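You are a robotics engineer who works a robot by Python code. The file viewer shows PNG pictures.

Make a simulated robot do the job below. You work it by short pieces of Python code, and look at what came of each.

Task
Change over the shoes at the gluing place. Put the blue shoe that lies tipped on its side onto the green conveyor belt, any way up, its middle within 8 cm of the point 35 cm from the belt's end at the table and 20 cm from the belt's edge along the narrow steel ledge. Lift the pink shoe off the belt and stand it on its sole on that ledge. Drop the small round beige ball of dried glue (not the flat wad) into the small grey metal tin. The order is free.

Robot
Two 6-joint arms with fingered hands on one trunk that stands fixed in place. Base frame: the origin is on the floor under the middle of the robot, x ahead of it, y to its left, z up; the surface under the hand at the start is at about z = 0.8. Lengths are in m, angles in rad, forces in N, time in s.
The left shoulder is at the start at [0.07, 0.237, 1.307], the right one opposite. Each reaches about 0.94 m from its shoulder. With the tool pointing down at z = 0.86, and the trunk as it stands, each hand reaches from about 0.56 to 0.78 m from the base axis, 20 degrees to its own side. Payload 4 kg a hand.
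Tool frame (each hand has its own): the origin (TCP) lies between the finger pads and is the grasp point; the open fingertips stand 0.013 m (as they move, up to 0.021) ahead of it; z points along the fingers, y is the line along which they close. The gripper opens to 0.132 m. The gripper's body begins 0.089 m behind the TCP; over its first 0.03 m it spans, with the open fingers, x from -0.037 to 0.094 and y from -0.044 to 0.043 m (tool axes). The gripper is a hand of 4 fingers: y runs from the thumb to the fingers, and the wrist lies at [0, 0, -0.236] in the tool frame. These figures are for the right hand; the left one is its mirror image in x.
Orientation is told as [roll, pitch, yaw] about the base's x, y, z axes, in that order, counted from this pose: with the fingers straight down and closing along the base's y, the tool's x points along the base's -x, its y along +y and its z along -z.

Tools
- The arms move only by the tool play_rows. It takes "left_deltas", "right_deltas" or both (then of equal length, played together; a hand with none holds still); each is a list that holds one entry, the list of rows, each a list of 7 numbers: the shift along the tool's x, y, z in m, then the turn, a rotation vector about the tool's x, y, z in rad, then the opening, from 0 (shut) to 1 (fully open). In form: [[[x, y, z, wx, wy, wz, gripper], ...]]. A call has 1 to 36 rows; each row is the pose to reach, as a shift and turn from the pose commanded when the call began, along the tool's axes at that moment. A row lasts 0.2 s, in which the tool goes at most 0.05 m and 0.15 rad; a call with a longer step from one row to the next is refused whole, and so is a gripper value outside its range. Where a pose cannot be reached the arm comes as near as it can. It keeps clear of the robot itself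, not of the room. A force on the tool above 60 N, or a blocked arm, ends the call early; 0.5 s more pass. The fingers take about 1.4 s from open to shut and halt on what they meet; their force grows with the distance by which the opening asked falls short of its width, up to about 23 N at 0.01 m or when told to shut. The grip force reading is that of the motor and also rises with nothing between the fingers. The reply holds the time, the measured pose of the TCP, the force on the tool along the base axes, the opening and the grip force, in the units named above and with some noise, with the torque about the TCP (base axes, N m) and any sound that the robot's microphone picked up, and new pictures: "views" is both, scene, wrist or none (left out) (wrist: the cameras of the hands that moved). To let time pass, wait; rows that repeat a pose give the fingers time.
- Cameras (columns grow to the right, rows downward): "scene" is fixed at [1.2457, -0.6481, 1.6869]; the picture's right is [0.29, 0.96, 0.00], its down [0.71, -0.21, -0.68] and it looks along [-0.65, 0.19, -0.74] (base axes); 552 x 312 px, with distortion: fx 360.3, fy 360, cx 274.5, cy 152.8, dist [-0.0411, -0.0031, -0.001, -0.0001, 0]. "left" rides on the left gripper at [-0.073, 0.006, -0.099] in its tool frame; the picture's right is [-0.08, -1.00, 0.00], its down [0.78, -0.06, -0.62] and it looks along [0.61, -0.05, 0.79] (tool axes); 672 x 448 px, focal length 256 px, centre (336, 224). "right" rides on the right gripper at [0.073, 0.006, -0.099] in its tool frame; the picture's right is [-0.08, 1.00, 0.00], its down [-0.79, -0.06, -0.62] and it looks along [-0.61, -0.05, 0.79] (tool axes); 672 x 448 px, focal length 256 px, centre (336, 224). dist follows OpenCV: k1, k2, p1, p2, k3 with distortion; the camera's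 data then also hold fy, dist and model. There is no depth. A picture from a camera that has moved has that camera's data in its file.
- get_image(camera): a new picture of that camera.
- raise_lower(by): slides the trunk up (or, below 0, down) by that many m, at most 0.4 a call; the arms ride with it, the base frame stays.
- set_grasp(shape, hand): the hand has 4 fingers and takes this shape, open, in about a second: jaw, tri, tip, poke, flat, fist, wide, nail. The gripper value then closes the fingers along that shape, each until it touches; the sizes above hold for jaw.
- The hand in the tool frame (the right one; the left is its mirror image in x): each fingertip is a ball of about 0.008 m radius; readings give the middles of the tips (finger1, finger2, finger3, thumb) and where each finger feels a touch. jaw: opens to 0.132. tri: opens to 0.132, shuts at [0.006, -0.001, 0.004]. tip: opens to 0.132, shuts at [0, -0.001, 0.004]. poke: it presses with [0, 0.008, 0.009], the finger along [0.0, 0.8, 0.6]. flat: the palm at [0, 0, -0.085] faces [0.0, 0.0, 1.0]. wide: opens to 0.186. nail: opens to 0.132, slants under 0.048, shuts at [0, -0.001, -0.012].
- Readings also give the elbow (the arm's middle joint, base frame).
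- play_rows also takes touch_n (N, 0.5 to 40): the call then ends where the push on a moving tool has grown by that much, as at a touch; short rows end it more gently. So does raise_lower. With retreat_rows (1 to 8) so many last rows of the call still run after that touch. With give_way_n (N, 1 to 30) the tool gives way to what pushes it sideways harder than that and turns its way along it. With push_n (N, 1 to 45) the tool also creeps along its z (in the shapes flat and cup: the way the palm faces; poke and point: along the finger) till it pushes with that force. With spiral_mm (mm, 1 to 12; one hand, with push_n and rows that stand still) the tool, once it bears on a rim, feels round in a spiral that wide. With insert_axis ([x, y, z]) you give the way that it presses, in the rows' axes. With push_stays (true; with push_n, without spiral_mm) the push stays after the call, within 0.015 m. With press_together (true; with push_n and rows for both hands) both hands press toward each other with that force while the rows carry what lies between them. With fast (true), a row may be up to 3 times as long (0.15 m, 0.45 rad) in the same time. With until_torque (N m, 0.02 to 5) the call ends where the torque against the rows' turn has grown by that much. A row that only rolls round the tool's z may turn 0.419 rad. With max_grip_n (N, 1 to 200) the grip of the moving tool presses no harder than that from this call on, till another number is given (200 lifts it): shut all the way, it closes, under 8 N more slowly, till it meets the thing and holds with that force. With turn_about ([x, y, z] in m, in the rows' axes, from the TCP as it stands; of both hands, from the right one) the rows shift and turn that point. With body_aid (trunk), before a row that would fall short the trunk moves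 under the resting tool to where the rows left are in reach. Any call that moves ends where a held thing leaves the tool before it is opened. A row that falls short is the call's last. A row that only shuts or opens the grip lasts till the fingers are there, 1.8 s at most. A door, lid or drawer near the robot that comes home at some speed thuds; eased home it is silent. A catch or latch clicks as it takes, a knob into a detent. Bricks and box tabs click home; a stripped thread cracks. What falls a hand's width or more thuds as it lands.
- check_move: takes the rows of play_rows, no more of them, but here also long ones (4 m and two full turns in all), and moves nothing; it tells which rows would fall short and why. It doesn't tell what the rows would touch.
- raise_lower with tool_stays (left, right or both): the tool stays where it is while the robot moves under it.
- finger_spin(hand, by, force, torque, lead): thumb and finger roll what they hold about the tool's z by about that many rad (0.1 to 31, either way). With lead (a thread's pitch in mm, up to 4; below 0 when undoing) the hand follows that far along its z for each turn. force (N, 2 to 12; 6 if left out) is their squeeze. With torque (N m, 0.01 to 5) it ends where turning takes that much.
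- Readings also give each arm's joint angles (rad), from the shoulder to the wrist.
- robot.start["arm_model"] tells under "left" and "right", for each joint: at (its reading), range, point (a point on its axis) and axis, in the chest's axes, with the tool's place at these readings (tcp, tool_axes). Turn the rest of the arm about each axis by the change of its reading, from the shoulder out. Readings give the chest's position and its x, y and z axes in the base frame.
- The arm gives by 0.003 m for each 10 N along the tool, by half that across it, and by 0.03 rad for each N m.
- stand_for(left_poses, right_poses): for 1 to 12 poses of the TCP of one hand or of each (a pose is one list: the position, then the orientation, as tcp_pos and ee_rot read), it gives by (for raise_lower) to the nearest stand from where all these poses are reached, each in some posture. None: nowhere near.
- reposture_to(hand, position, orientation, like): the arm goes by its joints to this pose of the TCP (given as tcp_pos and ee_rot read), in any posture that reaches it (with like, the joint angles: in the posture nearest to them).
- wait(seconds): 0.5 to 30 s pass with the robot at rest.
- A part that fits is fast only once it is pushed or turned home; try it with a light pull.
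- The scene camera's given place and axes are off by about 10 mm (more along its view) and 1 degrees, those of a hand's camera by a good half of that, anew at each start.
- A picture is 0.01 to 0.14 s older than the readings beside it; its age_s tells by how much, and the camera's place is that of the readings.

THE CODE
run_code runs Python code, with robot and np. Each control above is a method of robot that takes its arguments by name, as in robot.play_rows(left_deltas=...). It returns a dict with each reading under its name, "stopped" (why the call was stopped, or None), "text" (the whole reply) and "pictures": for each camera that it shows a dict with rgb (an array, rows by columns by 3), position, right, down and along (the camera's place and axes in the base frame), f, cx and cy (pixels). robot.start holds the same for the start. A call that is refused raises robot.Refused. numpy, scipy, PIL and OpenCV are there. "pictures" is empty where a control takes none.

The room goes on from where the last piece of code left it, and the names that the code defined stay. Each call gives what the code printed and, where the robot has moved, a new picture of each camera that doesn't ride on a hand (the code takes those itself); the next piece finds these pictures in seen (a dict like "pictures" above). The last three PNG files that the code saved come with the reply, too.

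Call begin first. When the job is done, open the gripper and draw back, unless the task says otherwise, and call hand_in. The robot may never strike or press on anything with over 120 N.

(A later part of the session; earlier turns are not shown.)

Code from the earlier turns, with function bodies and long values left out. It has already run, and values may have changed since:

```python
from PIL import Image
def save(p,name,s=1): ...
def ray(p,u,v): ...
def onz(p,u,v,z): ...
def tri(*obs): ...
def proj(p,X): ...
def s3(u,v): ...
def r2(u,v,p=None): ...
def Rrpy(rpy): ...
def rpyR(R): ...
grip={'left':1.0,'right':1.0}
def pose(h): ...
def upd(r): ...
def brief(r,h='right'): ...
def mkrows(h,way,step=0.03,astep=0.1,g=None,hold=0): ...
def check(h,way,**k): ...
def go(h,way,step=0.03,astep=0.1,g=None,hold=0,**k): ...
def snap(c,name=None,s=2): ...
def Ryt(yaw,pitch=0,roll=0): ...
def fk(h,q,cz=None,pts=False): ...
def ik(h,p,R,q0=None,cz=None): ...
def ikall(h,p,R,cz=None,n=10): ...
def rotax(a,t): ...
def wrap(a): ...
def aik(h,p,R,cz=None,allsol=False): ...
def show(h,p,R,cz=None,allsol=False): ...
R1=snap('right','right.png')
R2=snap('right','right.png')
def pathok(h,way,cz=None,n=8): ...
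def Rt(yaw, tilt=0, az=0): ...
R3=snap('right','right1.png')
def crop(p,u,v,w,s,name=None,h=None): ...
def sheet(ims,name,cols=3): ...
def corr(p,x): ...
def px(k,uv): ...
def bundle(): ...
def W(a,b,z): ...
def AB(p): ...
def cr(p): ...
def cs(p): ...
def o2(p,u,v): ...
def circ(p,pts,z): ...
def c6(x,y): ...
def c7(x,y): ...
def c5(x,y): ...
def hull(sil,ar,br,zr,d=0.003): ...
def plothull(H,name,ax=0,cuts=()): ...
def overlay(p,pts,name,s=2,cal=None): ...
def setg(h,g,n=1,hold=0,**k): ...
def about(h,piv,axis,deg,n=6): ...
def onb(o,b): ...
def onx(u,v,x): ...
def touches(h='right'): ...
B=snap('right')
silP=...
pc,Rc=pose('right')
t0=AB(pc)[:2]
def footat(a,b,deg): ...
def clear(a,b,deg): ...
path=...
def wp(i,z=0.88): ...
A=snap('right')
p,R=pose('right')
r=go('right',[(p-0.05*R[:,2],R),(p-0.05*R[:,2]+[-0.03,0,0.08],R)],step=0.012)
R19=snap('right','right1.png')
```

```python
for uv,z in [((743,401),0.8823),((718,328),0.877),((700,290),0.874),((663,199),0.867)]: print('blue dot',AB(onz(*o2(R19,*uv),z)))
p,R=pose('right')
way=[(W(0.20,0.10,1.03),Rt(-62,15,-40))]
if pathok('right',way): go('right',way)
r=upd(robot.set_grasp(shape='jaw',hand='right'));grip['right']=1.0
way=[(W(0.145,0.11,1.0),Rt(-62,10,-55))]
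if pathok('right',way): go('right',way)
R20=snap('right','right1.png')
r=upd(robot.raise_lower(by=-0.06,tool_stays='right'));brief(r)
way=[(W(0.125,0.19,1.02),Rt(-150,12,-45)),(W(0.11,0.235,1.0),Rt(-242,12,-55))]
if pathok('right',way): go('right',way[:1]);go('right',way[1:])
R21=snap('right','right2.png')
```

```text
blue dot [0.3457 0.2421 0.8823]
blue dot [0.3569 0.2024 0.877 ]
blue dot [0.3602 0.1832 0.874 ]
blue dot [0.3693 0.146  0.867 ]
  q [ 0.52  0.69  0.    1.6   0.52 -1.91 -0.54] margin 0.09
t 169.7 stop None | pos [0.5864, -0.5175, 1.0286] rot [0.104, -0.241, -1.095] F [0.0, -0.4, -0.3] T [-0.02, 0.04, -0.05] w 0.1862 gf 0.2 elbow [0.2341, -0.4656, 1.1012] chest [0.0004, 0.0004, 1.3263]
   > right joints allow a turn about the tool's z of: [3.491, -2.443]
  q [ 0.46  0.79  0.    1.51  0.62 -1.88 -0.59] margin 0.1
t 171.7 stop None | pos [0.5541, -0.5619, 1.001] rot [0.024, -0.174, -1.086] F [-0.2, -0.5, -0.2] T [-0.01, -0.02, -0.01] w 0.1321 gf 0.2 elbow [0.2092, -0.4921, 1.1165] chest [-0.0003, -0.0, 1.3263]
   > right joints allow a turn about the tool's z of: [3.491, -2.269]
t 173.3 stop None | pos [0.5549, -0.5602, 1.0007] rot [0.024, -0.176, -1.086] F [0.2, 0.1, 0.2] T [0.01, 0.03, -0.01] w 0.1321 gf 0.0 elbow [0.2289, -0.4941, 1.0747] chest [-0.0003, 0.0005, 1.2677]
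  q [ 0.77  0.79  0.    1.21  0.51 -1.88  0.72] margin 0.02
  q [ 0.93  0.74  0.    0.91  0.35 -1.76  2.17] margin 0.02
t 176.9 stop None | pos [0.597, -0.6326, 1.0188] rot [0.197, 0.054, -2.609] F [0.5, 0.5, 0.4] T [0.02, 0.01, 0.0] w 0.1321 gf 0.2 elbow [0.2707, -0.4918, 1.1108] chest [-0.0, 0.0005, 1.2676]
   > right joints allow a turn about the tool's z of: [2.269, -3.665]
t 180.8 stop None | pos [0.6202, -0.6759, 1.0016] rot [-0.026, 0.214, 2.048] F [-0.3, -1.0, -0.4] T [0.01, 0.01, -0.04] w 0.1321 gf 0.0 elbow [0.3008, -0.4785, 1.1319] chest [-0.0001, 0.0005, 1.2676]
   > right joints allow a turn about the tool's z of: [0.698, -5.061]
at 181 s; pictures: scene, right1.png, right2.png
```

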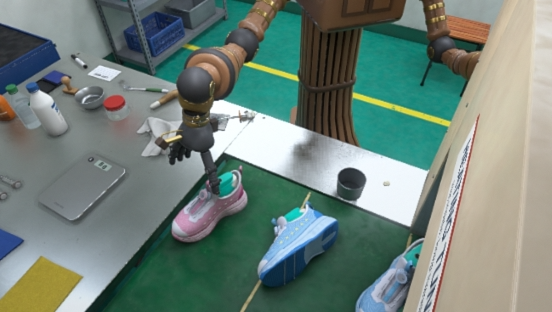

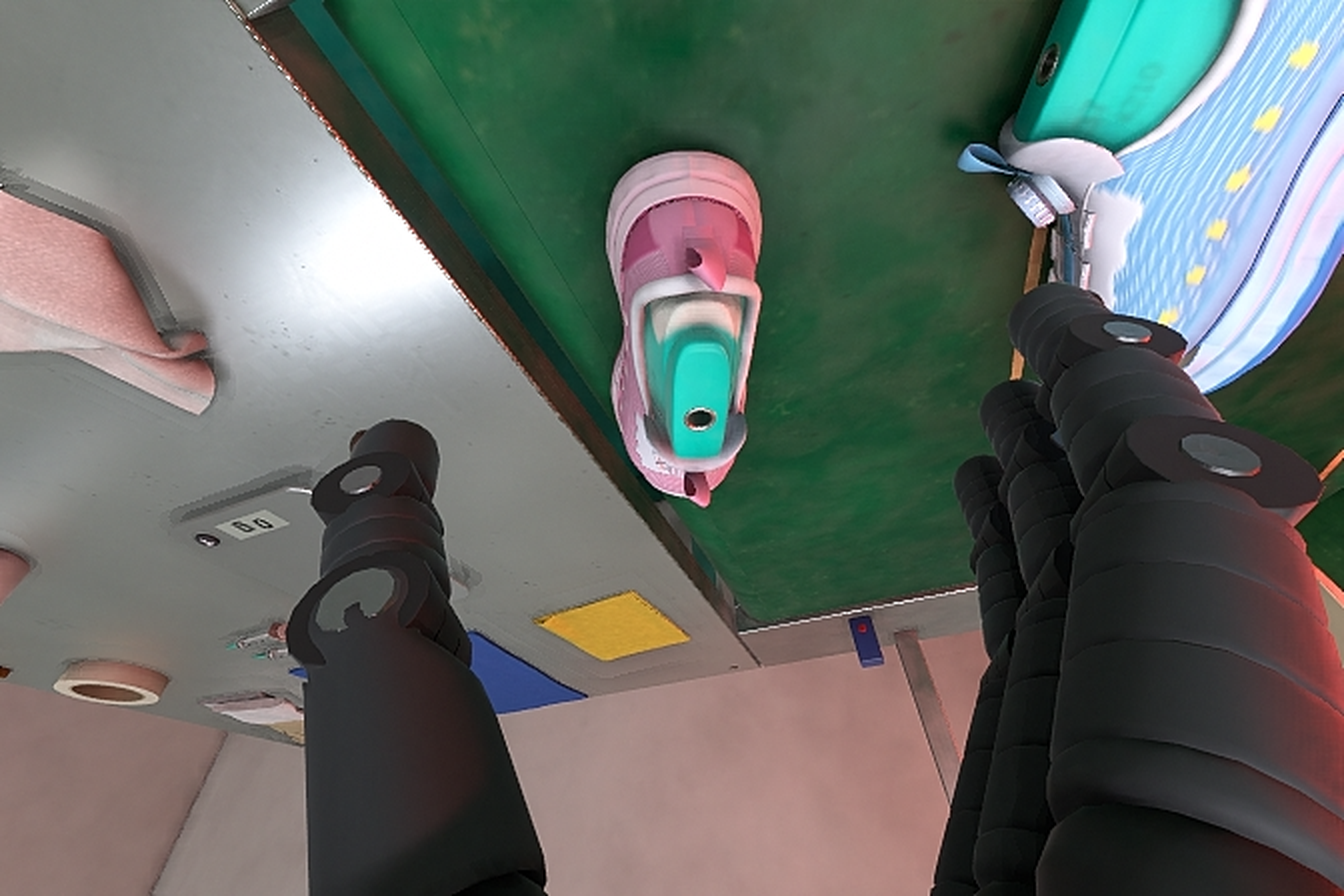

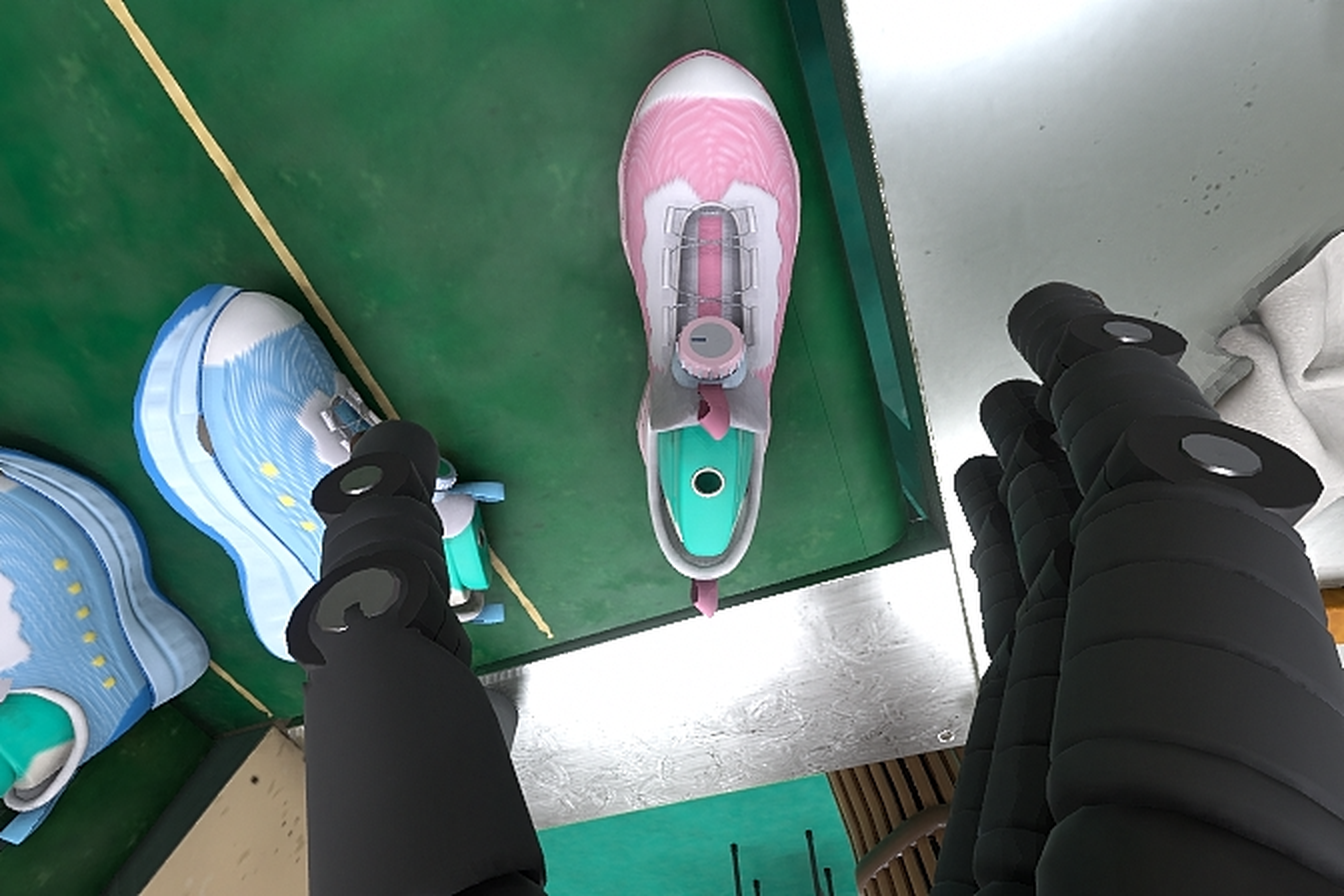

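```python
F={}
for n,o in {'hole':[(R20,699,418),(R21,707,482),(R2,391,317),(R3,826,470)],'ttab':[(R20,703,505),(R21,718,438),(R2,341,367),(R3,853,527)],'htab':[(R20,718,290),(R21,710,616),(R3,797,398)],
  'lastback':[(R20,702,342),(R21,705,557)],'collarback':[(R20,697,284),(R21,704,573)]}.items():
    X,_=tri(*[o2(*x) for x in o]);F[n]=AB(X);print(n,F[n],_)
print('toe',AB(onz(*o2(R21,704,50),0.835)),'dial',AB(onz(*o2(R21,709,340),0.915)))
for n,o in {'d1':[(R2,311,241),(R1,466,346)],'d4':[(R2,351,227),(R1,492,333)]}.items(): pass
silP2=silP[:4]+[(cr(R20),2,[(685,151),(720,155),(748,175),(761,205),(761,240),(755,278),(762,292),(750,360),(745,410),(746,440),(732,465),(712,485),(710,502),(702,507),(685,497),(660,490),(638,472),(620,435),(611,390),(616,360),(624,335),(618,285),(608,245),(608,205),(622,175),(650,157)]),
(cr(R21),2,[(705,49),(735,62),(765,92),(790,135),(801,180),(800,220),(790,290),(775,365),(772,410),(768,470),(758,530),(740,568),(718,580),(717,612),(708,617),(694,605),(692,580),(668,562),(652,530),(645,470),(637,430),(640,395),(648,375),(640,310),(622,240),(618,180),(628,130),(650,85),(680,58)])]
HP=hull(silP2,(0.0,0.25),(0.03,0.45),(0.796,0.97),0.002)
toe=AB(onz(*o2(R21,704,50),0.835))
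ax=toe[:2]-F['collarback'][:2];ax/=np.linalg.norm(ax);print('axis',ax,np.degrees(np.arctan2(ax[0],ax[1])))
nx=np.array([ax[1],-ax[0]])
Ls=(HP[:,:2]-F['hole'][:2])@ax;Ws=(HP[:,:2]-F['hole'][:2])@nx
print('length',Ls.min(),Ls.max())
for l in np.arange(-0.04,0.09,0.015):
    m=np.abs(Ls-l)<0.0015
    print('l %.3f'%l,' '.join('z%.3f[%.3f %.3f]'%(z,Ws[m&(np.abs(HP[:,2]-z)<0.0015)].min(),Ws[m&(np.abs(HP[:,2]-z)<0.0015)].max()) for z in np.arange(0.81,0.93,0.016) if (m&(np.abs(HP[:,2]-z)<0.0015)).any()))
sheet([crop(R19,185,285,80,5),crop(R2,200,125,80,5)],'z.png')
```

```text
hole [0.1254 0.1794 0.9209] [0.0019, 0.002, 0.001, 0.001]
ttab [0.1141 0.2091 0.9459] [0.0009, 0.0009, 0.0023, 0.0008]
htab [0.1512 0.1152 0.9278] [0.0014, 0.0015, 0.0017]
lastback [0.14   0.1415 0.9198] [0.0022, 0.0022]
collarback [0.1458 0.1239 0.9088] [0.003, 0.003]
toe [0.0698 0.3358 0.835 ] dial [0.1062 0.2356 0.915 ]
axis [-0.3375  0.9413] -19.726620075974235
length -0.08934973082905354 0.19880562665011003
l -0.040 z0.810[-0.039 0.039] z0.826[-0.039 0.035] z0.842[-0.035 0.033] z0.858[-0.032 0.029] z0.874[-0.029 0.027] z0.890[-0.025 0.026] z0.906[-0.020 0.016] z0.922[-0.014 0.014]
l -0.025 z0.810[-0.040 0.041] z0.826[-0.038 0.036] z0.842[-0.036 0.032] z0.858[-0.033 0.032] z0.874[-0.030 0.028] z0.890[-0.027 0.025] z0.906[-0.023 0.019] z0.922[-0.019 0.015]
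l -0.010 z0.810[-0.041 0.040] z0.826[-0.039 0.035] z0.842[-0.035 0.033] z0.858[-0.033 0.032] z0.874[-0.030 0.029] z0.890[-0.029 0.025] z0.906[-0.024 0.020] z0.922[-0.022 0.014]
l 0.005 z0.810[-0.038 0.038] z0.826[-0.038 0.036] z0.842[-0.036 0.033] z0.858[-0.034 0.033] z0.874[-0.031 0.028] z0.890[-0.028 0.024] z0.906[-0.026 0.020] z0.922[-0.023 0.013]
l 0.020 z0.810[-0.037 0.035] z0.826[-0.039 0.033] z0.842[-0.035 0.033] z0.858[-0.034 0.032] z0.874[-0.030 0.027] z0.890[-0.029 0.025] z0.906[-0.026 0.021] z0.922[-0.020 0.018]
l 0.035 z0.810[-0.040 0.034] z0.826[-0.040 0.034] z0.842[-0.038 0.033] z0.858[-0.034 0.031] z0.874[-0.031 0.028] z0.890[-0.029 0.026] z0.906[-0.023 0.022] z0.922[-0.011 0.011]
l 0.050 z0.810[-0.045 0.036] z0.826[-0.043 0.035] z0.842[-0.039 0.034] z0.858[-0.035 0.032] z0.874[-0.033 0.029] z0.890[-0.024 0.027] z0.906[-0.020 0.016] z0.922[-0.005 0.006]
l 0.065 z0.810[-0.047 0.039] z0.826[-0.044 0.037] z0.842[-0.042 0.034] z0.858[-0.038 0.033] z0.874[-0.035 0.031] z0.890[-0.021 0.022] z0.906[-0.014 0.009] z0.922[0.000 0.000]
l 0.080 z0.810[-0.049 0.042] z0.826[-0.046 0.038] z0.842[-0.043 0.036] z0.858[-0.039 0.034] z0.874[-0.028 0.027] z0.890[-0.018 0.015] z0.906[-0.005 0.004]
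at 181 s; pictures: z.png
```

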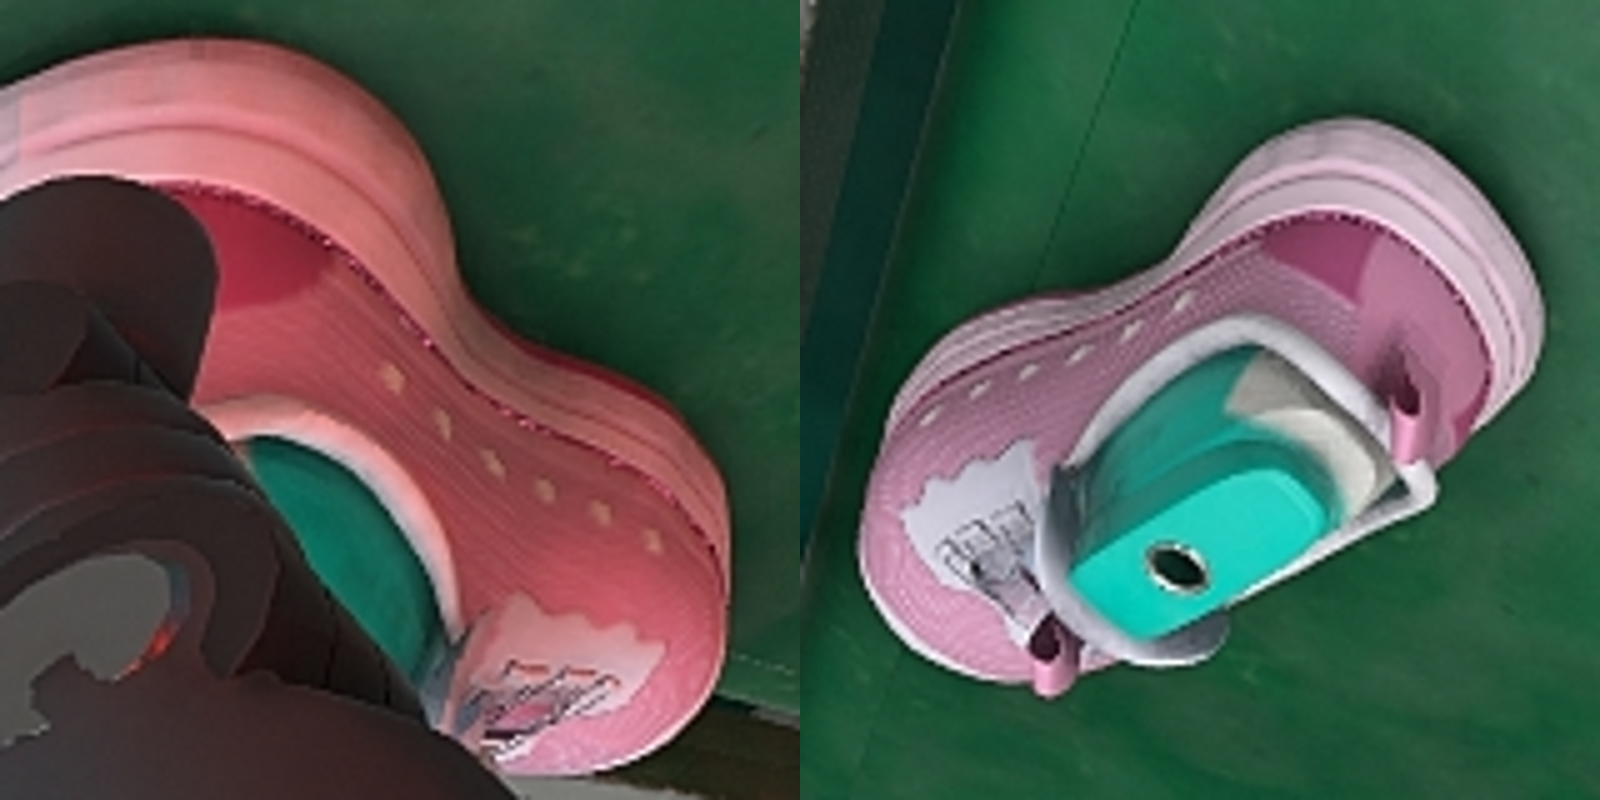

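```python
c=F['hole'][:2]+0.031*ax-0.002*nx
Rg=Rt(-244.7,6,-64.7);pg=W(c[0],c[1],0.852)
print(pg)
way=[(pg+[0,0,0.115],Rg),(pg+[0,0,0.03],Rg),(pg,Rg)]
if pathok('right',way):
    go('right',way[:1],step=0.015)
    r=go('right',way[1:2],step=0.01,touch_n=3)
    if r['stopped'] is None: r=go('right',way[2:],step=0.003,touch_n=2.5)
R22=snap('right','right1.png')
crop(snap('scene'),212,185,60,6,'z.png',70)
```

```text
[ 0.6018 -0.6538  0.852 ]
  q [ 0.88  0.73  0.    0.91  0.39 -1.81  2.23] margin 0.2
  q [ 0.81  0.69  0.    0.79  0.39 -1.62  2.22] margin 0.2
  q [ 0.8   0.67  0.    0.71  0.38 -1.55  2.21] margin 0.2
t 181.9 stop None | pos [0.6012, -0.6539, 0.9668] rot [0.0, 0.102, 2.022] F [-0.4, 0.0, 0.8] T [-0.03, 0.0, -0.01] w 0.1321 gf 0.0 elbow [0.2971, -0.4744, 1.1225] chest [-0.0, 0.0005, 1.2676]
   > right joints allow a turn about the tool's z of: [0.698, -5.236]
t 185.6 stop None | pos [0.5997, -0.6542, 0.8825] rot [0.0, 0.102, 2.014] F [0.8, 0.4, 0.6] T [0.03, 0.02, -0.02] w 0.1321 gf 0.0 elbow [0.2936, -0.4645, 1.101] chest [-0.0, 0.0004, 1.2676]
   > right joints allow a turn about the tool's z of: [0.698, -5.236]
t 188.2 stop None | pos [0.6037, -0.6537, 0.8499] rot [0.003, 0.101, 2.002] F [0.2, -0.1, -0.1] T [-0.02, 0.01, -0.01] w 0.1321 gf 0.0 elbow [0.2955, -0.4572, 1.0971] chest [-0.0, 0.0005, 1.2676]
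   > right joints allow a turn about the tool's z of: [0.698, -5.236]
at 188 s; pictures: scene, right1.png, z.png
```

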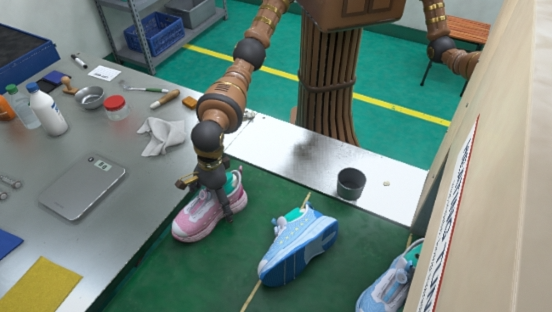

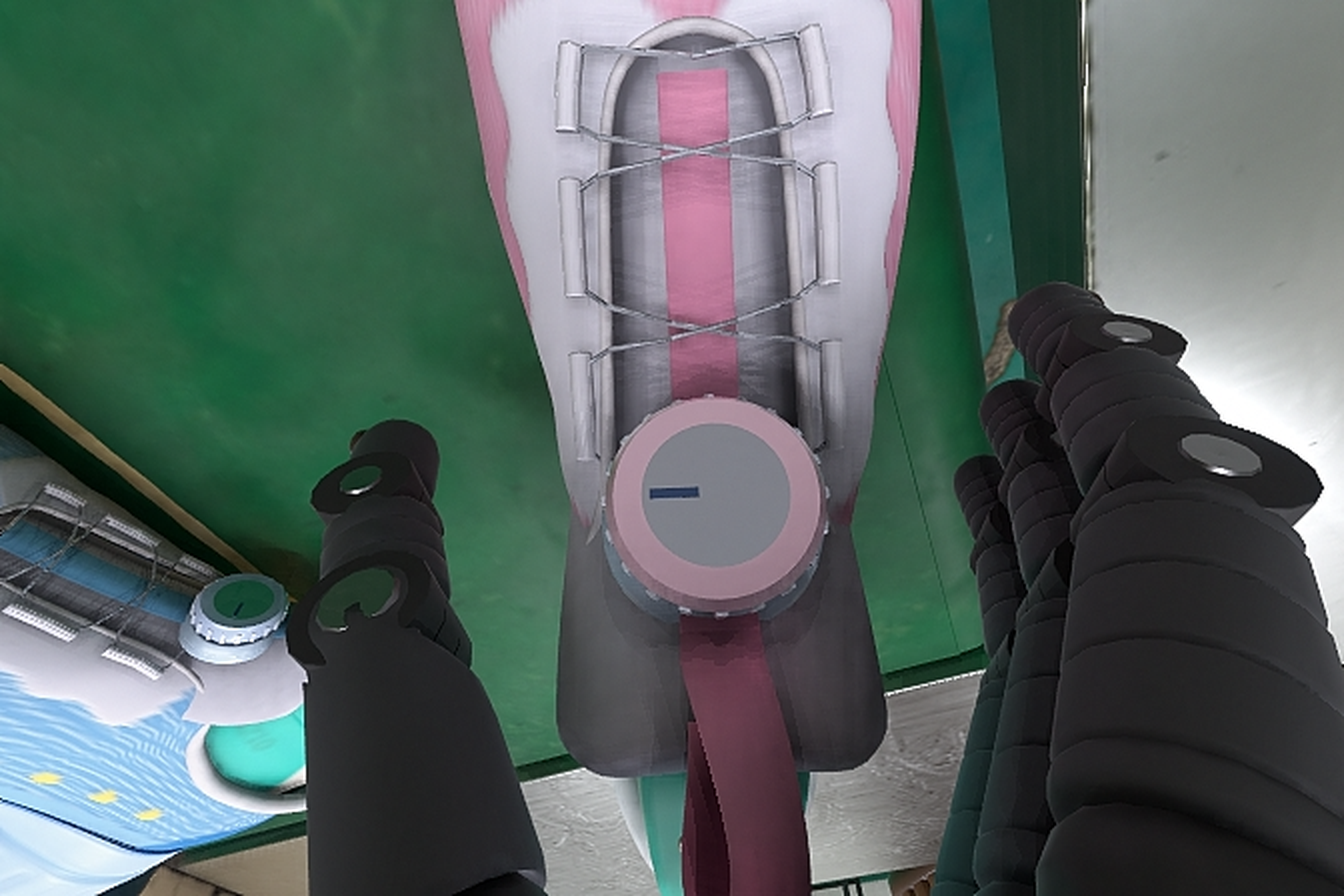

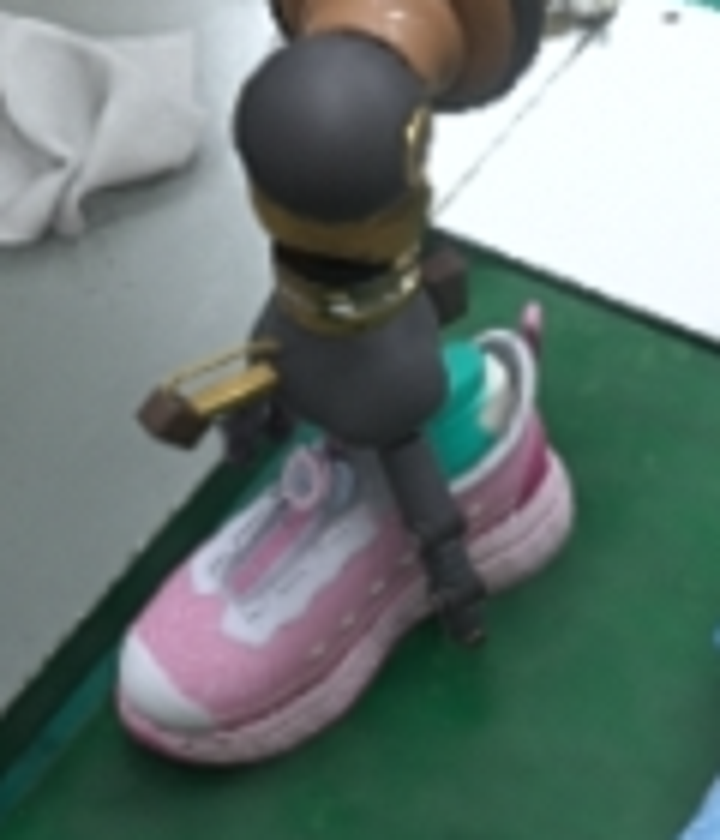

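```python
setg('right',0.6,3);r=setg('right',0.46,5,1);touches()
r=setg('right',0.0,1,3);touches()
A=snap('right')
if r['right_finger_force']>15:
    p,R=pose('right');zP=p[2]
    r=go('right',[(p+[0,0,0.02],R)],step=0.003);touches()
    r=upd(robot.wait(seconds=1.5));brief(r);touches()
B=snap('right')
sheet([Image.fromarray(x['rgb']) for x in (A,B)],'z.png',2)
```

```text
t 191.5 stop None | pos [0.6038, -0.6536, 0.8501] rot [0.002, 0.101, 2.002] F [0.6, -0.7, 0.3] T [0.04, 0.0, -0.02] w 0.0791 gf 0.1 elbow [0.2955, -0.4572, 1.0971] chest [-0.0, 0.0005, 1.2676]
   > right joints allow a turn about the tool's z of: [0.698, -5.236]
   tips [[0.023, 0.0468, 0.0047], [0.0, 0.0466, 0.0044], [-0.0229, 0.0466, 0.0048], [0.0002, -0.0494, 0.0041]]
t 194.0 stop None | pos [0.6033, -0.654, 0.8501] rot [0.003, 0.101, 2.0] F [-0.1, -0.9, 1.2] T [-0.01, 0.02, -0.06] w 0.0623 gf 3.9 elbow [0.2955, -0.4572, 1.0971] chest [-0.0003, 0.0006, 1.2676]
   > right_touch: [[0.024, 0.0363, 0.0073], [0.0019, 0.0349, 0.0059], [-0.0235, 0.0327, 0.0069], [-0.0021, -0.0311, 0.0041]]
   > right joints allow a turn about the tool's z of: [0.698, -5.236]
   tips [[0.0225, 0.0442, 0.0054], [-0.0004, 0.0417, 0.0045], [-0.0229, 0.0405, 0.0058], [-0.0002, -0.0384, 0.004]]
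   tips AB [[0.065, 0.215, 0.847], [0.075, 0.195, 0.846], [0.084, 0.174, 0.842], [0.15, 0.223, 0.846]]
   touch AB [[0.071, 0.219, 0.845], [0.08, 0.199, 0.845], [0.091, 0.176, 0.841], [0.144, 0.218, 0.846]]
t 195.1 stop None | pos [0.6034, -0.6541, 0.8497] rot [0.002, 0.103, 2.001] F [-0.4, 0.7, -0.1] T [-0.02, 0.06, -0.17] w 0.0597 gf 22.8 elbow [0.2995, -0.4541, 1.0986] chest [-0.0, 0.0005, 1.2676]
   > right_touch: [[0.024, 0.0366, 0.0059], [0.0023, 0.0351, 0.0055], [-0.0227, 0.033, 0.0054], [-0.0008, -0.031, 0.0033]]
   > right joints allow a turn about the tool's z of: [0.698, -5.236]
   tips [[0.023, 0.0431, 0.0046], [0.0, 0.0402, 0.0048], [-0.0232, 0.0388, 0.0055], [0.0008, -0.0367, 0.003]]
   tips AB [[0.066, 0.216, 0.848], [0.076, 0.196, 0.845], [0.085, 0.175, 0.842], [0.148, 0.223, 0.847]]
   touch AB [[0.071, 0.219, 0.846], [0.08, 0.2, 0.845], [0.091, 0.177, 0.842], [0.143, 0.22, 0.846]]
t 197.5 stop None | pos [0.6029, -0.6544, 0.8721] rot [-0.001, 0.11, 2.005] F [-1.3, -0.3, -7.0] T [0.05, 0.02, -0.01] w 0.0596 gf 23.0 elbow [0.2954, -0.4624, 1.0959] chest [0.0024, -0.0004, 1.2695]
   > right_touch: [[0.0237, 0.0372, 0.0063], [0.001, 0.0349, 0.0041], [-0.0237, 0.0338, 0.0056], [-0.0012, -0.0306, 0.003]]
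   > right joints allow a turn about the tool's z of: [0.698, -5.236]
   tips AB [[0.066, 0.216, 0.869], [0.076, 0.196, 0.867], [0.085, 0.175, 0.864], [0.148, 0.223, 0.869]]
   touch AB [[0.07, 0.219, 0.868], [0.08, 0.198, 0.868], [0.09, 0.176, 0.864], [0.143, 0.219, 0.869]]
t 199.0 stop None | pos [0.603, -0.6543, 0.8721] rot [-0.001, 0.11, 2.005] F [0.8, 0.0, -6.7] T [0.01, -0.03, -0.02] w 0.0596 gf 22.5 elbow [0.2954, -0.4624, 1.0959] chest [0.0025, -0.0004, 1.2695]
   > right_touch: [[0.0246, 0.0375, 0.0058], [0.0018, 0.035, 0.0047], [-0.0231, 0.0331, 0.0061], [-0.0013, -0.0313, 0.003]]
   tips AB [[0.066, 0.216, 0.869], [0.076, 0.196, 0.867], [0.085, 0.175, 0.864], [0.148, 0.223, 0.869]]
   touch AB [[0.07, 0.22, 0.869], [0.08, 0.199, 0.868], [0.09, 0.177, 0.863], [0.143, 0.219, 0.869]]
at 199 s; pictures: scene, z.png
```

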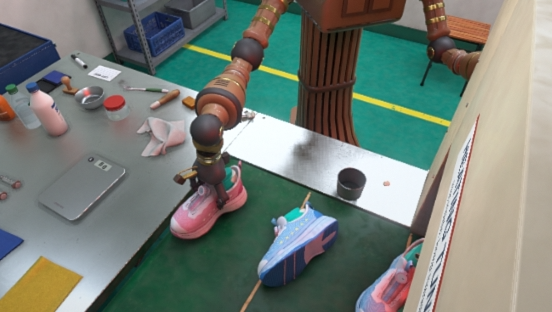

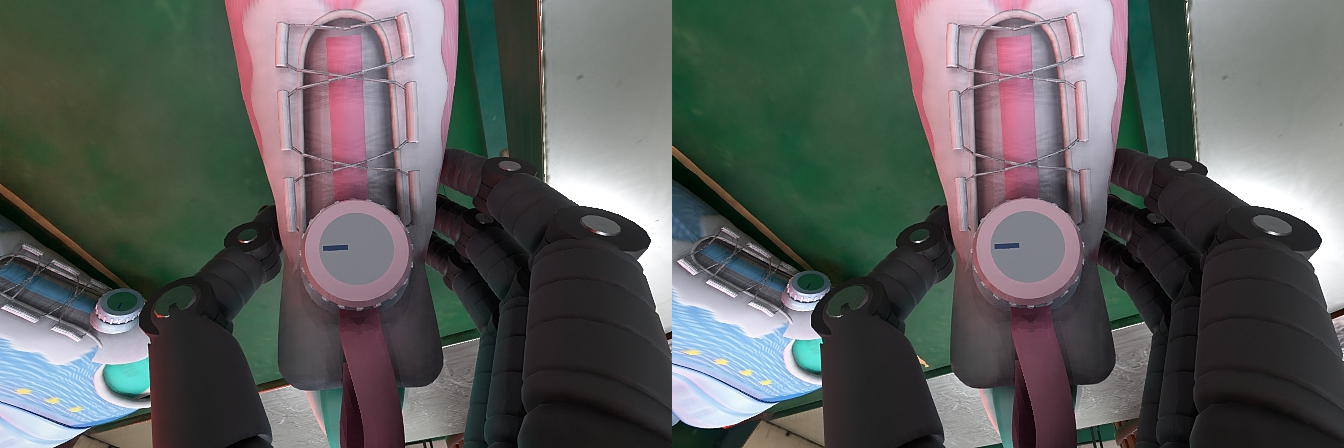

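```python
pc,Rc=pose('right');Rc=Rt(-245.2,6,-65.2)
def wq(a,b,z,d): return (W(a,b,z),rotax([0,0,1],np.radians(d))@Rc)
w1=[wq(0.116,0.2,0.885,0),wq(0.135,0.04,0.885,10)]
w2=[wq(0.15,-0.07,0.885,45),wq(0.175,-0.113,0.885,110)]
if pathok('right',w1):
    r=go('right',w1,step=0.012,astep=0.05)
    r=upd(robot.raise_lower(by=0.14,tool_stays='right'));brief(r)
    if pathok('right',w2): r=go('right',w2,step=0.012,astep=0.065);touches()
B=snap('right','right1.png')
```

```text
q [ 0.77  0.69  0.    0.85  0.42 -1.65  2.26] margin 0.36
  q [ 0.21  0.85  0.    1.69  0.78 -1.8   2.6 ] margin 0.21
t 202.7 stop None | pos [0.5005, -0.5193, 0.8857] rot [0.0, 0.104, 2.178] F [0.2, -0.1, -7.5] T [0.0, -0.01, 0.01] w 0.0596 gf 22.5 elbow [0.1509, -0.5064, 1.0434] chest [0.0024, -0.0001, 1.2695]
   > right_touch: [[0.0237, 0.0369, 0.0056], [0.0024, 0.0339, 0.0046], [-0.0225, 0.0327, 0.0054], [-0.0006, -0.031, 0.0037]]
   > right joints allow a turn about the tool's z of: [0.349, -5.585]
t 205.4 stop None | pos [0.5005, -0.5196, 0.8856] rot [0.0, 0.103, 2.176] F [0.2, 0.2, -6.7] T [0.01, 0.02, 0.0] w 0.0596 gf 22.7 elbow [0.1419, -0.4508, 1.1287] chest [0.0015, -0.0016, 1.4079]
   > right_touch: [[0.0237, 0.0366, 0.0061], [0.0023, 0.0344, 0.0051], [-0.0225, 0.0321, 0.0061], [-0.0012, -0.0306, 0.0028]]
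  q [-0.12  0.65  0.    1.81  0.6  -1.55  2.07] margin 0.45
  q [-0.14  0.6   0.    1.86  0.66 -1.59  0.96] margin 0.42
t 211.4 stop None | pos [0.4176, -0.3823, 0.8863] rot [0.0, 0.105, -2.355] F [0.1, -0.2, -6.3] T [-0.08, 0.01, 0.0] w 0.0594 gf 22.8 elbow [0.0593, -0.4398, 1.1117] chest [0.0014, -0.0013, 1.4079]
   > right_touch: [[0.0232, 0.0358, 0.0065], [0.0004, 0.0345, 0.0049], [-0.0239, 0.0327, 0.0059], [-0.0007, -0.0311, 0.003]]
   > right joints allow a turn about the tool's z of: [1.92, -3.84]
   tips AB [[0.198, -0.072, 0.883], [0.175, -0.074, 0.882], [0.152, -0.076, 0.878], [0.176, -0.151, 0.883]]
   touch AB [[0.199, -0.079, 0.882], [0.176, -0.08, 0.881], [0.152, -0.082, 0.878], [0.174, -0.145, 0.883]]
at 211 s; pictures: scene, right1.png
```

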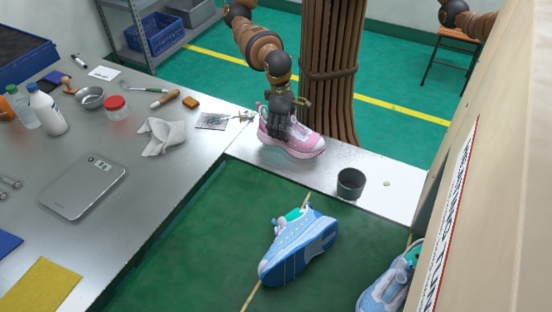

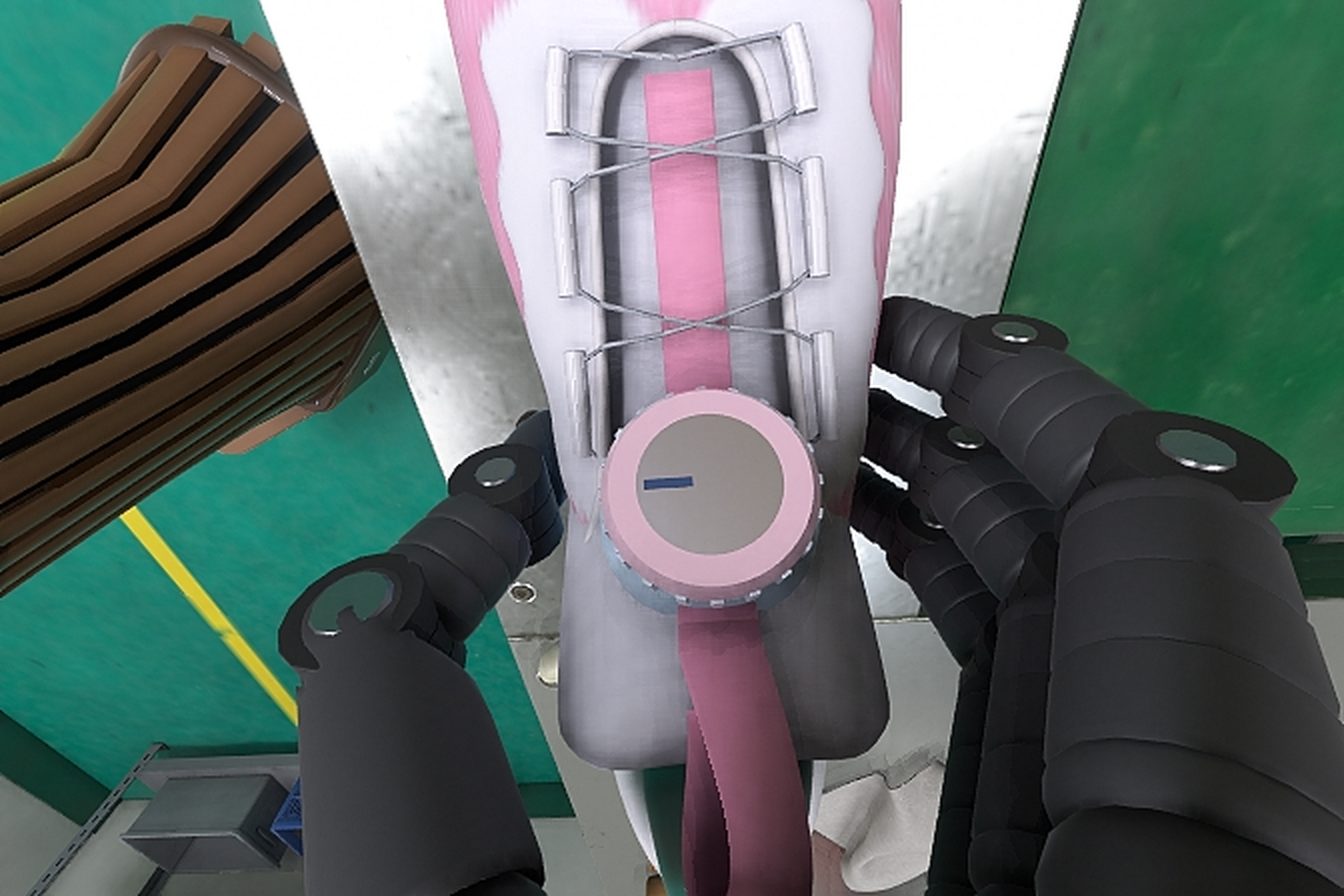

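```python
p,R=pose('right')
r=go('right',[([p[0],p[1],0.866],R)],step=0.005)
r=go('right',[([p[0],p[1],0.85],R)],step=0.002,touch_n=4)
r=upd(robot.wait(seconds=0.5));brief(r)
for i in range(4):
    if r['right_mean force'][2]>-2.0: break
    p,R=pose('right');r=go('right',[(p-[0,0,0.0015],R)],step=0.0015,hold=3)
print(r['right_mean force'])
if r['right_mean force'][2]>-3:
    grip['right']=0.44
    setg('right',0.58,5);setg('right',1.0,3,hold=1)
    p,R=pose('right')
    r=go('right',[(p+[0,0,0.13],R)],step=0.012)
R23=snap('right','right1.png')
```

```text
t 212.7 stop None | pos [0.4178, -0.3828, 0.8643] rot [-0.002, 0.104, -2.357] F [0.5, 0.2, -6.6] T [-0.03, 0.03, 0.03] w 0.0594 gf 22.7 elbow [0.0583, -0.4289, 1.1028] chest [0.0014, -0.0015, 1.4079]
   > right_touch: [[0.0232, 0.0357, 0.0067], [0.0013, 0.034, 0.0047], [-0.0225, 0.0331, 0.0056], [-0.0007, -0.0316, 0.0025]]
   > right joints allow a turn about the tool's z of: [2.094, -3.84]
t 214.3 stop stopped in row 6 (right hand): the force on the tool changed by as much as was asked; the commanded pose now lies on the row's line, as far along as the tool got | pos [0.4157, -0.3837, 0.8604] rot [0.001, 0.107, -2.357] F [0.2, -1.1, -6.5] T [0.01, -0.05, 0.0] w 0.0597 gf 23.4 elbow [0.0563, -0.4266, 1.1026] chest [0.0011, -0.0014, 1.4078]
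   > right_touch: [[0.0232, 0.0362, 0.0065], [0.0011, 0.034, 0.0054], [-0.0229, 0.0329, 0.0056], [-0.001, -0.0308, 0.0026]]
   > right joints allow a turn about the tool's z of: [2.094, -3.84]
   > stopped in row 6 (right hand): the force on the tool changed by as much as was asked; the commanded pose now lies on the row's line, as far along as the tool got
t 214.8 stop None | pos [0.4157, -0.3836, 0.8603] rot [0.001, 0.107, -2.357] F [-1.7, -1.4, -4.9] T [-0.04, -0.07, -0.02] w 0.0597 gf 23.1 elbow [0.06, -0.4274, 1.1009] chest [0.0011, -0.0014, 1.4079]
   > right_touch: [[0.023, 0.0353, 0.0066], [0.0018, 0.0342, 0.0048], [-0.0232, 0.0333, 0.0062], [-0.0008, -0.0301, 0.0026]]
t 215.8 stop None | pos [0.4166, -0.383, 0.8594] rot [0.003, 0.106, -2.358] F [-2.1, 0.2, -2.5] T [-0.05, -0.13, -0.08] w 0.0597 gf 22.9 elbow [0.0576, -0.4256, 1.1014] chest [0.0009, -0.0003, 1.4074]
   > right_touch: [[0.0234, 0.0364, 0.0061], [0.0007, 0.0345, 0.0045], [-0.0229, 0.0333, 0.0066], [-0.0017, -0.0314, 0.0028]]
   > right joints allow a turn about the tool's z of: [2.094, -3.84]
t 216.7 stop None | pos [0.4165, -0.3828, 0.8591] rot [0.007, 0.107, -2.358] F [-1.8, 0.0, 0.3] T [-0.11, -0.17, -0.06] w 0.0594 gf 23.0 elbow [0.0576, -0.4256, 1.1014] chest [0.0005, 0.0001, 1.4074]
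   > right_touch: [[0.0226, 0.0364, 0.0055], [0.0002, 0.034, 0.0048], [-0.0231, 0.0331, 0.0062], [-0.0006, -0.0309, 0.0033]]
   > right joints allow a turn about the tool's z of: [2.094, -3.84]
[-2.49, 0.46, -0.02]
t 220.3 stop None | pos [0.4157, -0.3838, 0.8589] rot [0.0, 0.099, -2.351] F [0.4, -0.7, 0.6] T [0.01, 0.0, -0.02] w 0.0754 gf 0.1 elbow [0.0557, -0.4261, 1.1005] chest [0.0011, 0.0, 1.4074]
   > right joints allow a turn about the tool's z of: [2.094, -3.84]
   tips [[0.0227, 0.0462, 0.0048], [0.0007, 0.0457, 0.0054], [-0.0235, 0.0459, 0.0048], [0.0004, -0.0473, 0.0029]]
t 222.8 stop None | pos [0.4159, -0.3839, 0.8591] rot [0.001, 0.099, -2.351] F [-0.5, -0.4, -0.2] T [-0.01, 0.02, 0.07] w 0.1321 gf 0.1 elbow [0.0557, -0.4261, 1.1005] chest [0.0009, 0.0, 1.4074]
   > right joints allow a turn about the tool's z of: [2.094, -3.84]
   tips [[0.0226, 0.0731, 0.0059], [0.0, 0.074, 0.0059], [-0.0232, 0.0743, 0.0056], [-0.001, -0.0759, 0.0042]]
t 225.4 stop None | pos [0.4174, -0.3822, 0.9863] rot [0.002, 0.103, -2.351] F [0.8, -0.8, -0.5] T [0.03, 0.01, -0.01] w 0.1321 gf 0.1 elbow [0.079, -0.4983, 1.1626] chest [0.0009, 0.0, 1.4074]
   > right joints allow a turn about the tool's z of: [1.745, -4.014]
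at 225 s; pictures: scene, right1.png
```

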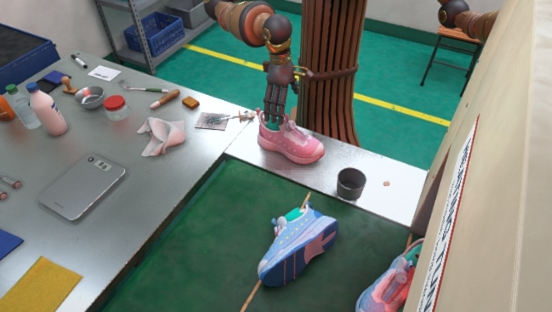

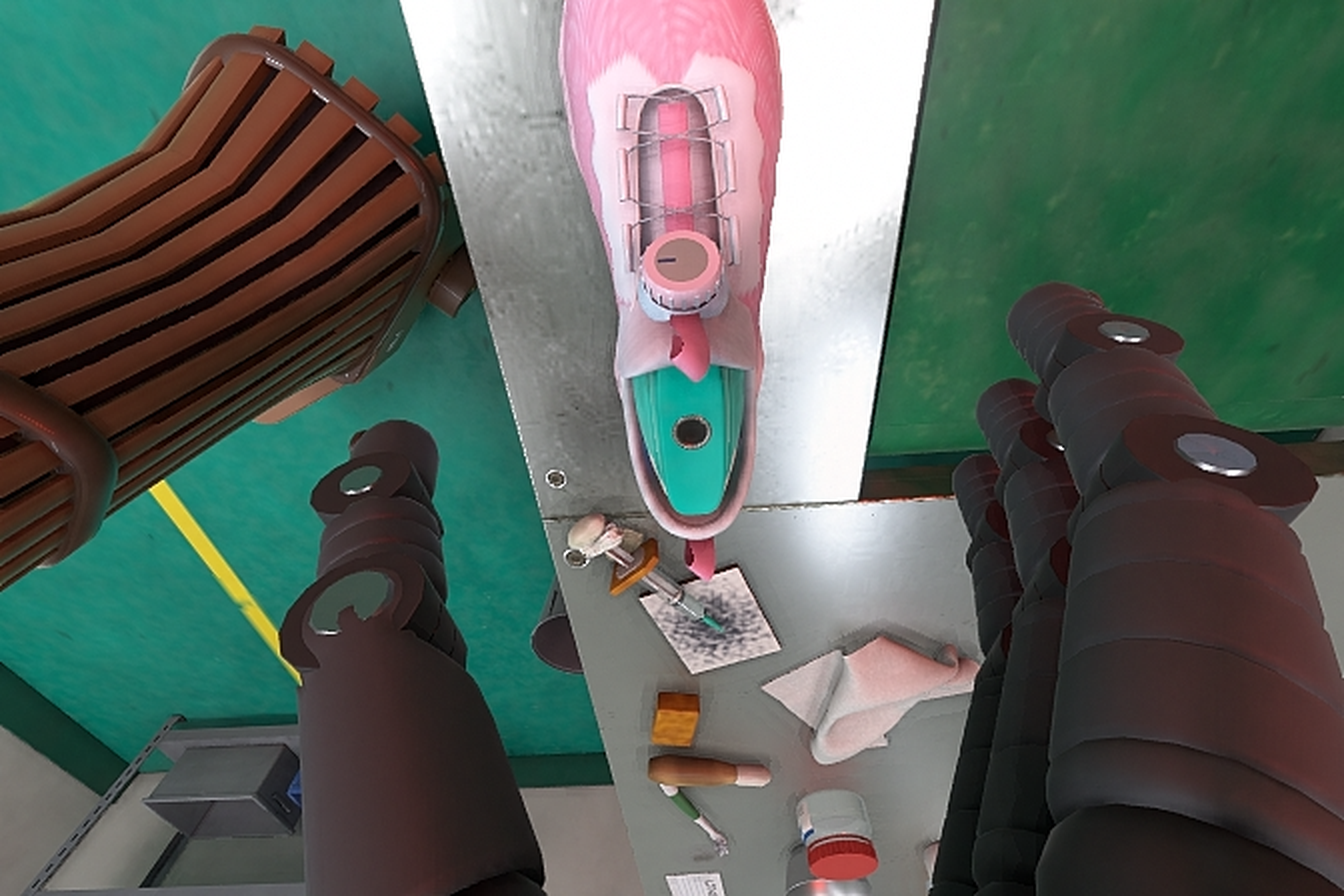

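```python
r=upd(robot.raise_lower(by=0.04));brief(r)
way=[(W(0.08,-0.06,1.02),Rt(-135,12,-90)),(W(-0.06,-0.06,0.98),Rt(-140,20,-100))]
if pathok('right',way):
    go('right',way,step=0.02);R24=snap('right','right1.png')
    way=[(W(-0.055,-0.11,0.885),Rt(-195,15,-120))]
    if pathok('right',way):
        go('right',way,step=0.012,astep=0.08);R25=snap('right','right2.png')
        u,v=proj(cr(R25),W(-0.025,-0.175,0.805))[0];crop(R25,u,v,80,6,'z.png');print(u,v)
```

```text
t 226.5 stop None | pos [0.4175, -0.385, 1.025] rot [0.0, 0.103, -2.351] F [0.8, 0.1, -0.3] T [-0.02, 0.04, -0.02] w 0.1321 gf 0.1 elbow [0.0787, -0.4991, 1.2011] chest [0.0008, -0.0004, 1.4467]
  q [-0.21  1.02  0.    2.02  0.79 -1.68  1.15] margin 0.3
unreachable [ 0.3271 -0.5497  0.995 ]
at 227 s; pictures: scene
```

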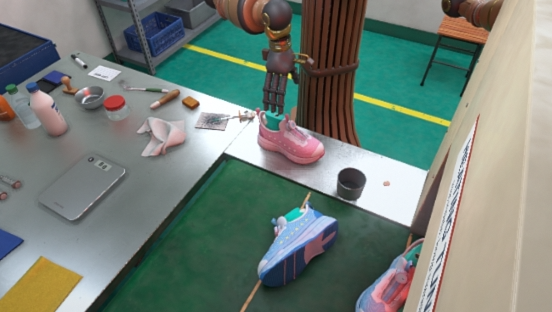

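```python
way=[(W(0.11,0.02,1.01),Rt(-135,18,-80)),(W(0.03,0.02,0.94),Rt(-135,22,-90)),(W(-0.05,-0.03,0.92),Rt(-140,25,-100))]
way2=[(W(-0.06,-0.105,0.875),Rt(-200,18,-110))]
if pathok('right',way+way2):
    go('right',way,step=0.02);R24=snap('right','right1.png')
    go('right',way2,step=0.012,astep=0.08);R25=snap('right','right2.png')
    u,v=proj(cr(R25),W(-0.025,-0.175,0.805))[0];crop(R25,u,v,80,6,'z.png');print(u,v)
```

```text
q [ 0.05  0.75  0.    1.79  0.45 -1.76  0.87] margin 0.23
  q [-0.13  0.81  0.    1.69  0.42 -1.55  0.88] margin 0.23
  q [-0.43  1.    0.    1.78  0.52 -1.43  1.15] margin 0.23
  q [-0.59  0.97  0.    1.83  0.59 -1.32  2.24] margin 0.23
t 230.8 stop None | pos [0.316, -0.5983, 0.9218] rot [0.292, -0.327, -2.497] F [0.2, 0.2, -0.2] T [0.01, 0.0, 0.02] w 0.1321 gf 0.0 elbow [0.0157, -0.537, 1.2607] chest [0.0001, -0.0015, 1.4462]
   > right joints allow a turn about the tool's z of: [1.745, -4.189]
t 233.8 stop None | pos [0.2583, -0.5562, 0.8743] rot [0.315, -0.001, 2.79] F [0.4, 0.2, 0.2] T [0.01, -0.02, -0.01] w 0.1321 gf 0.0 elbow [-0.0168, -0.5294, 1.2617] chest [0.0001, -0.0013, 1.4462]
   > right joints allow a turn about the tool's z of: [0.698, -5.236]
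242.50614593760204 240.62348627415625
at 234 s; pictures: scene, right1.png, right2.png, z.png
```

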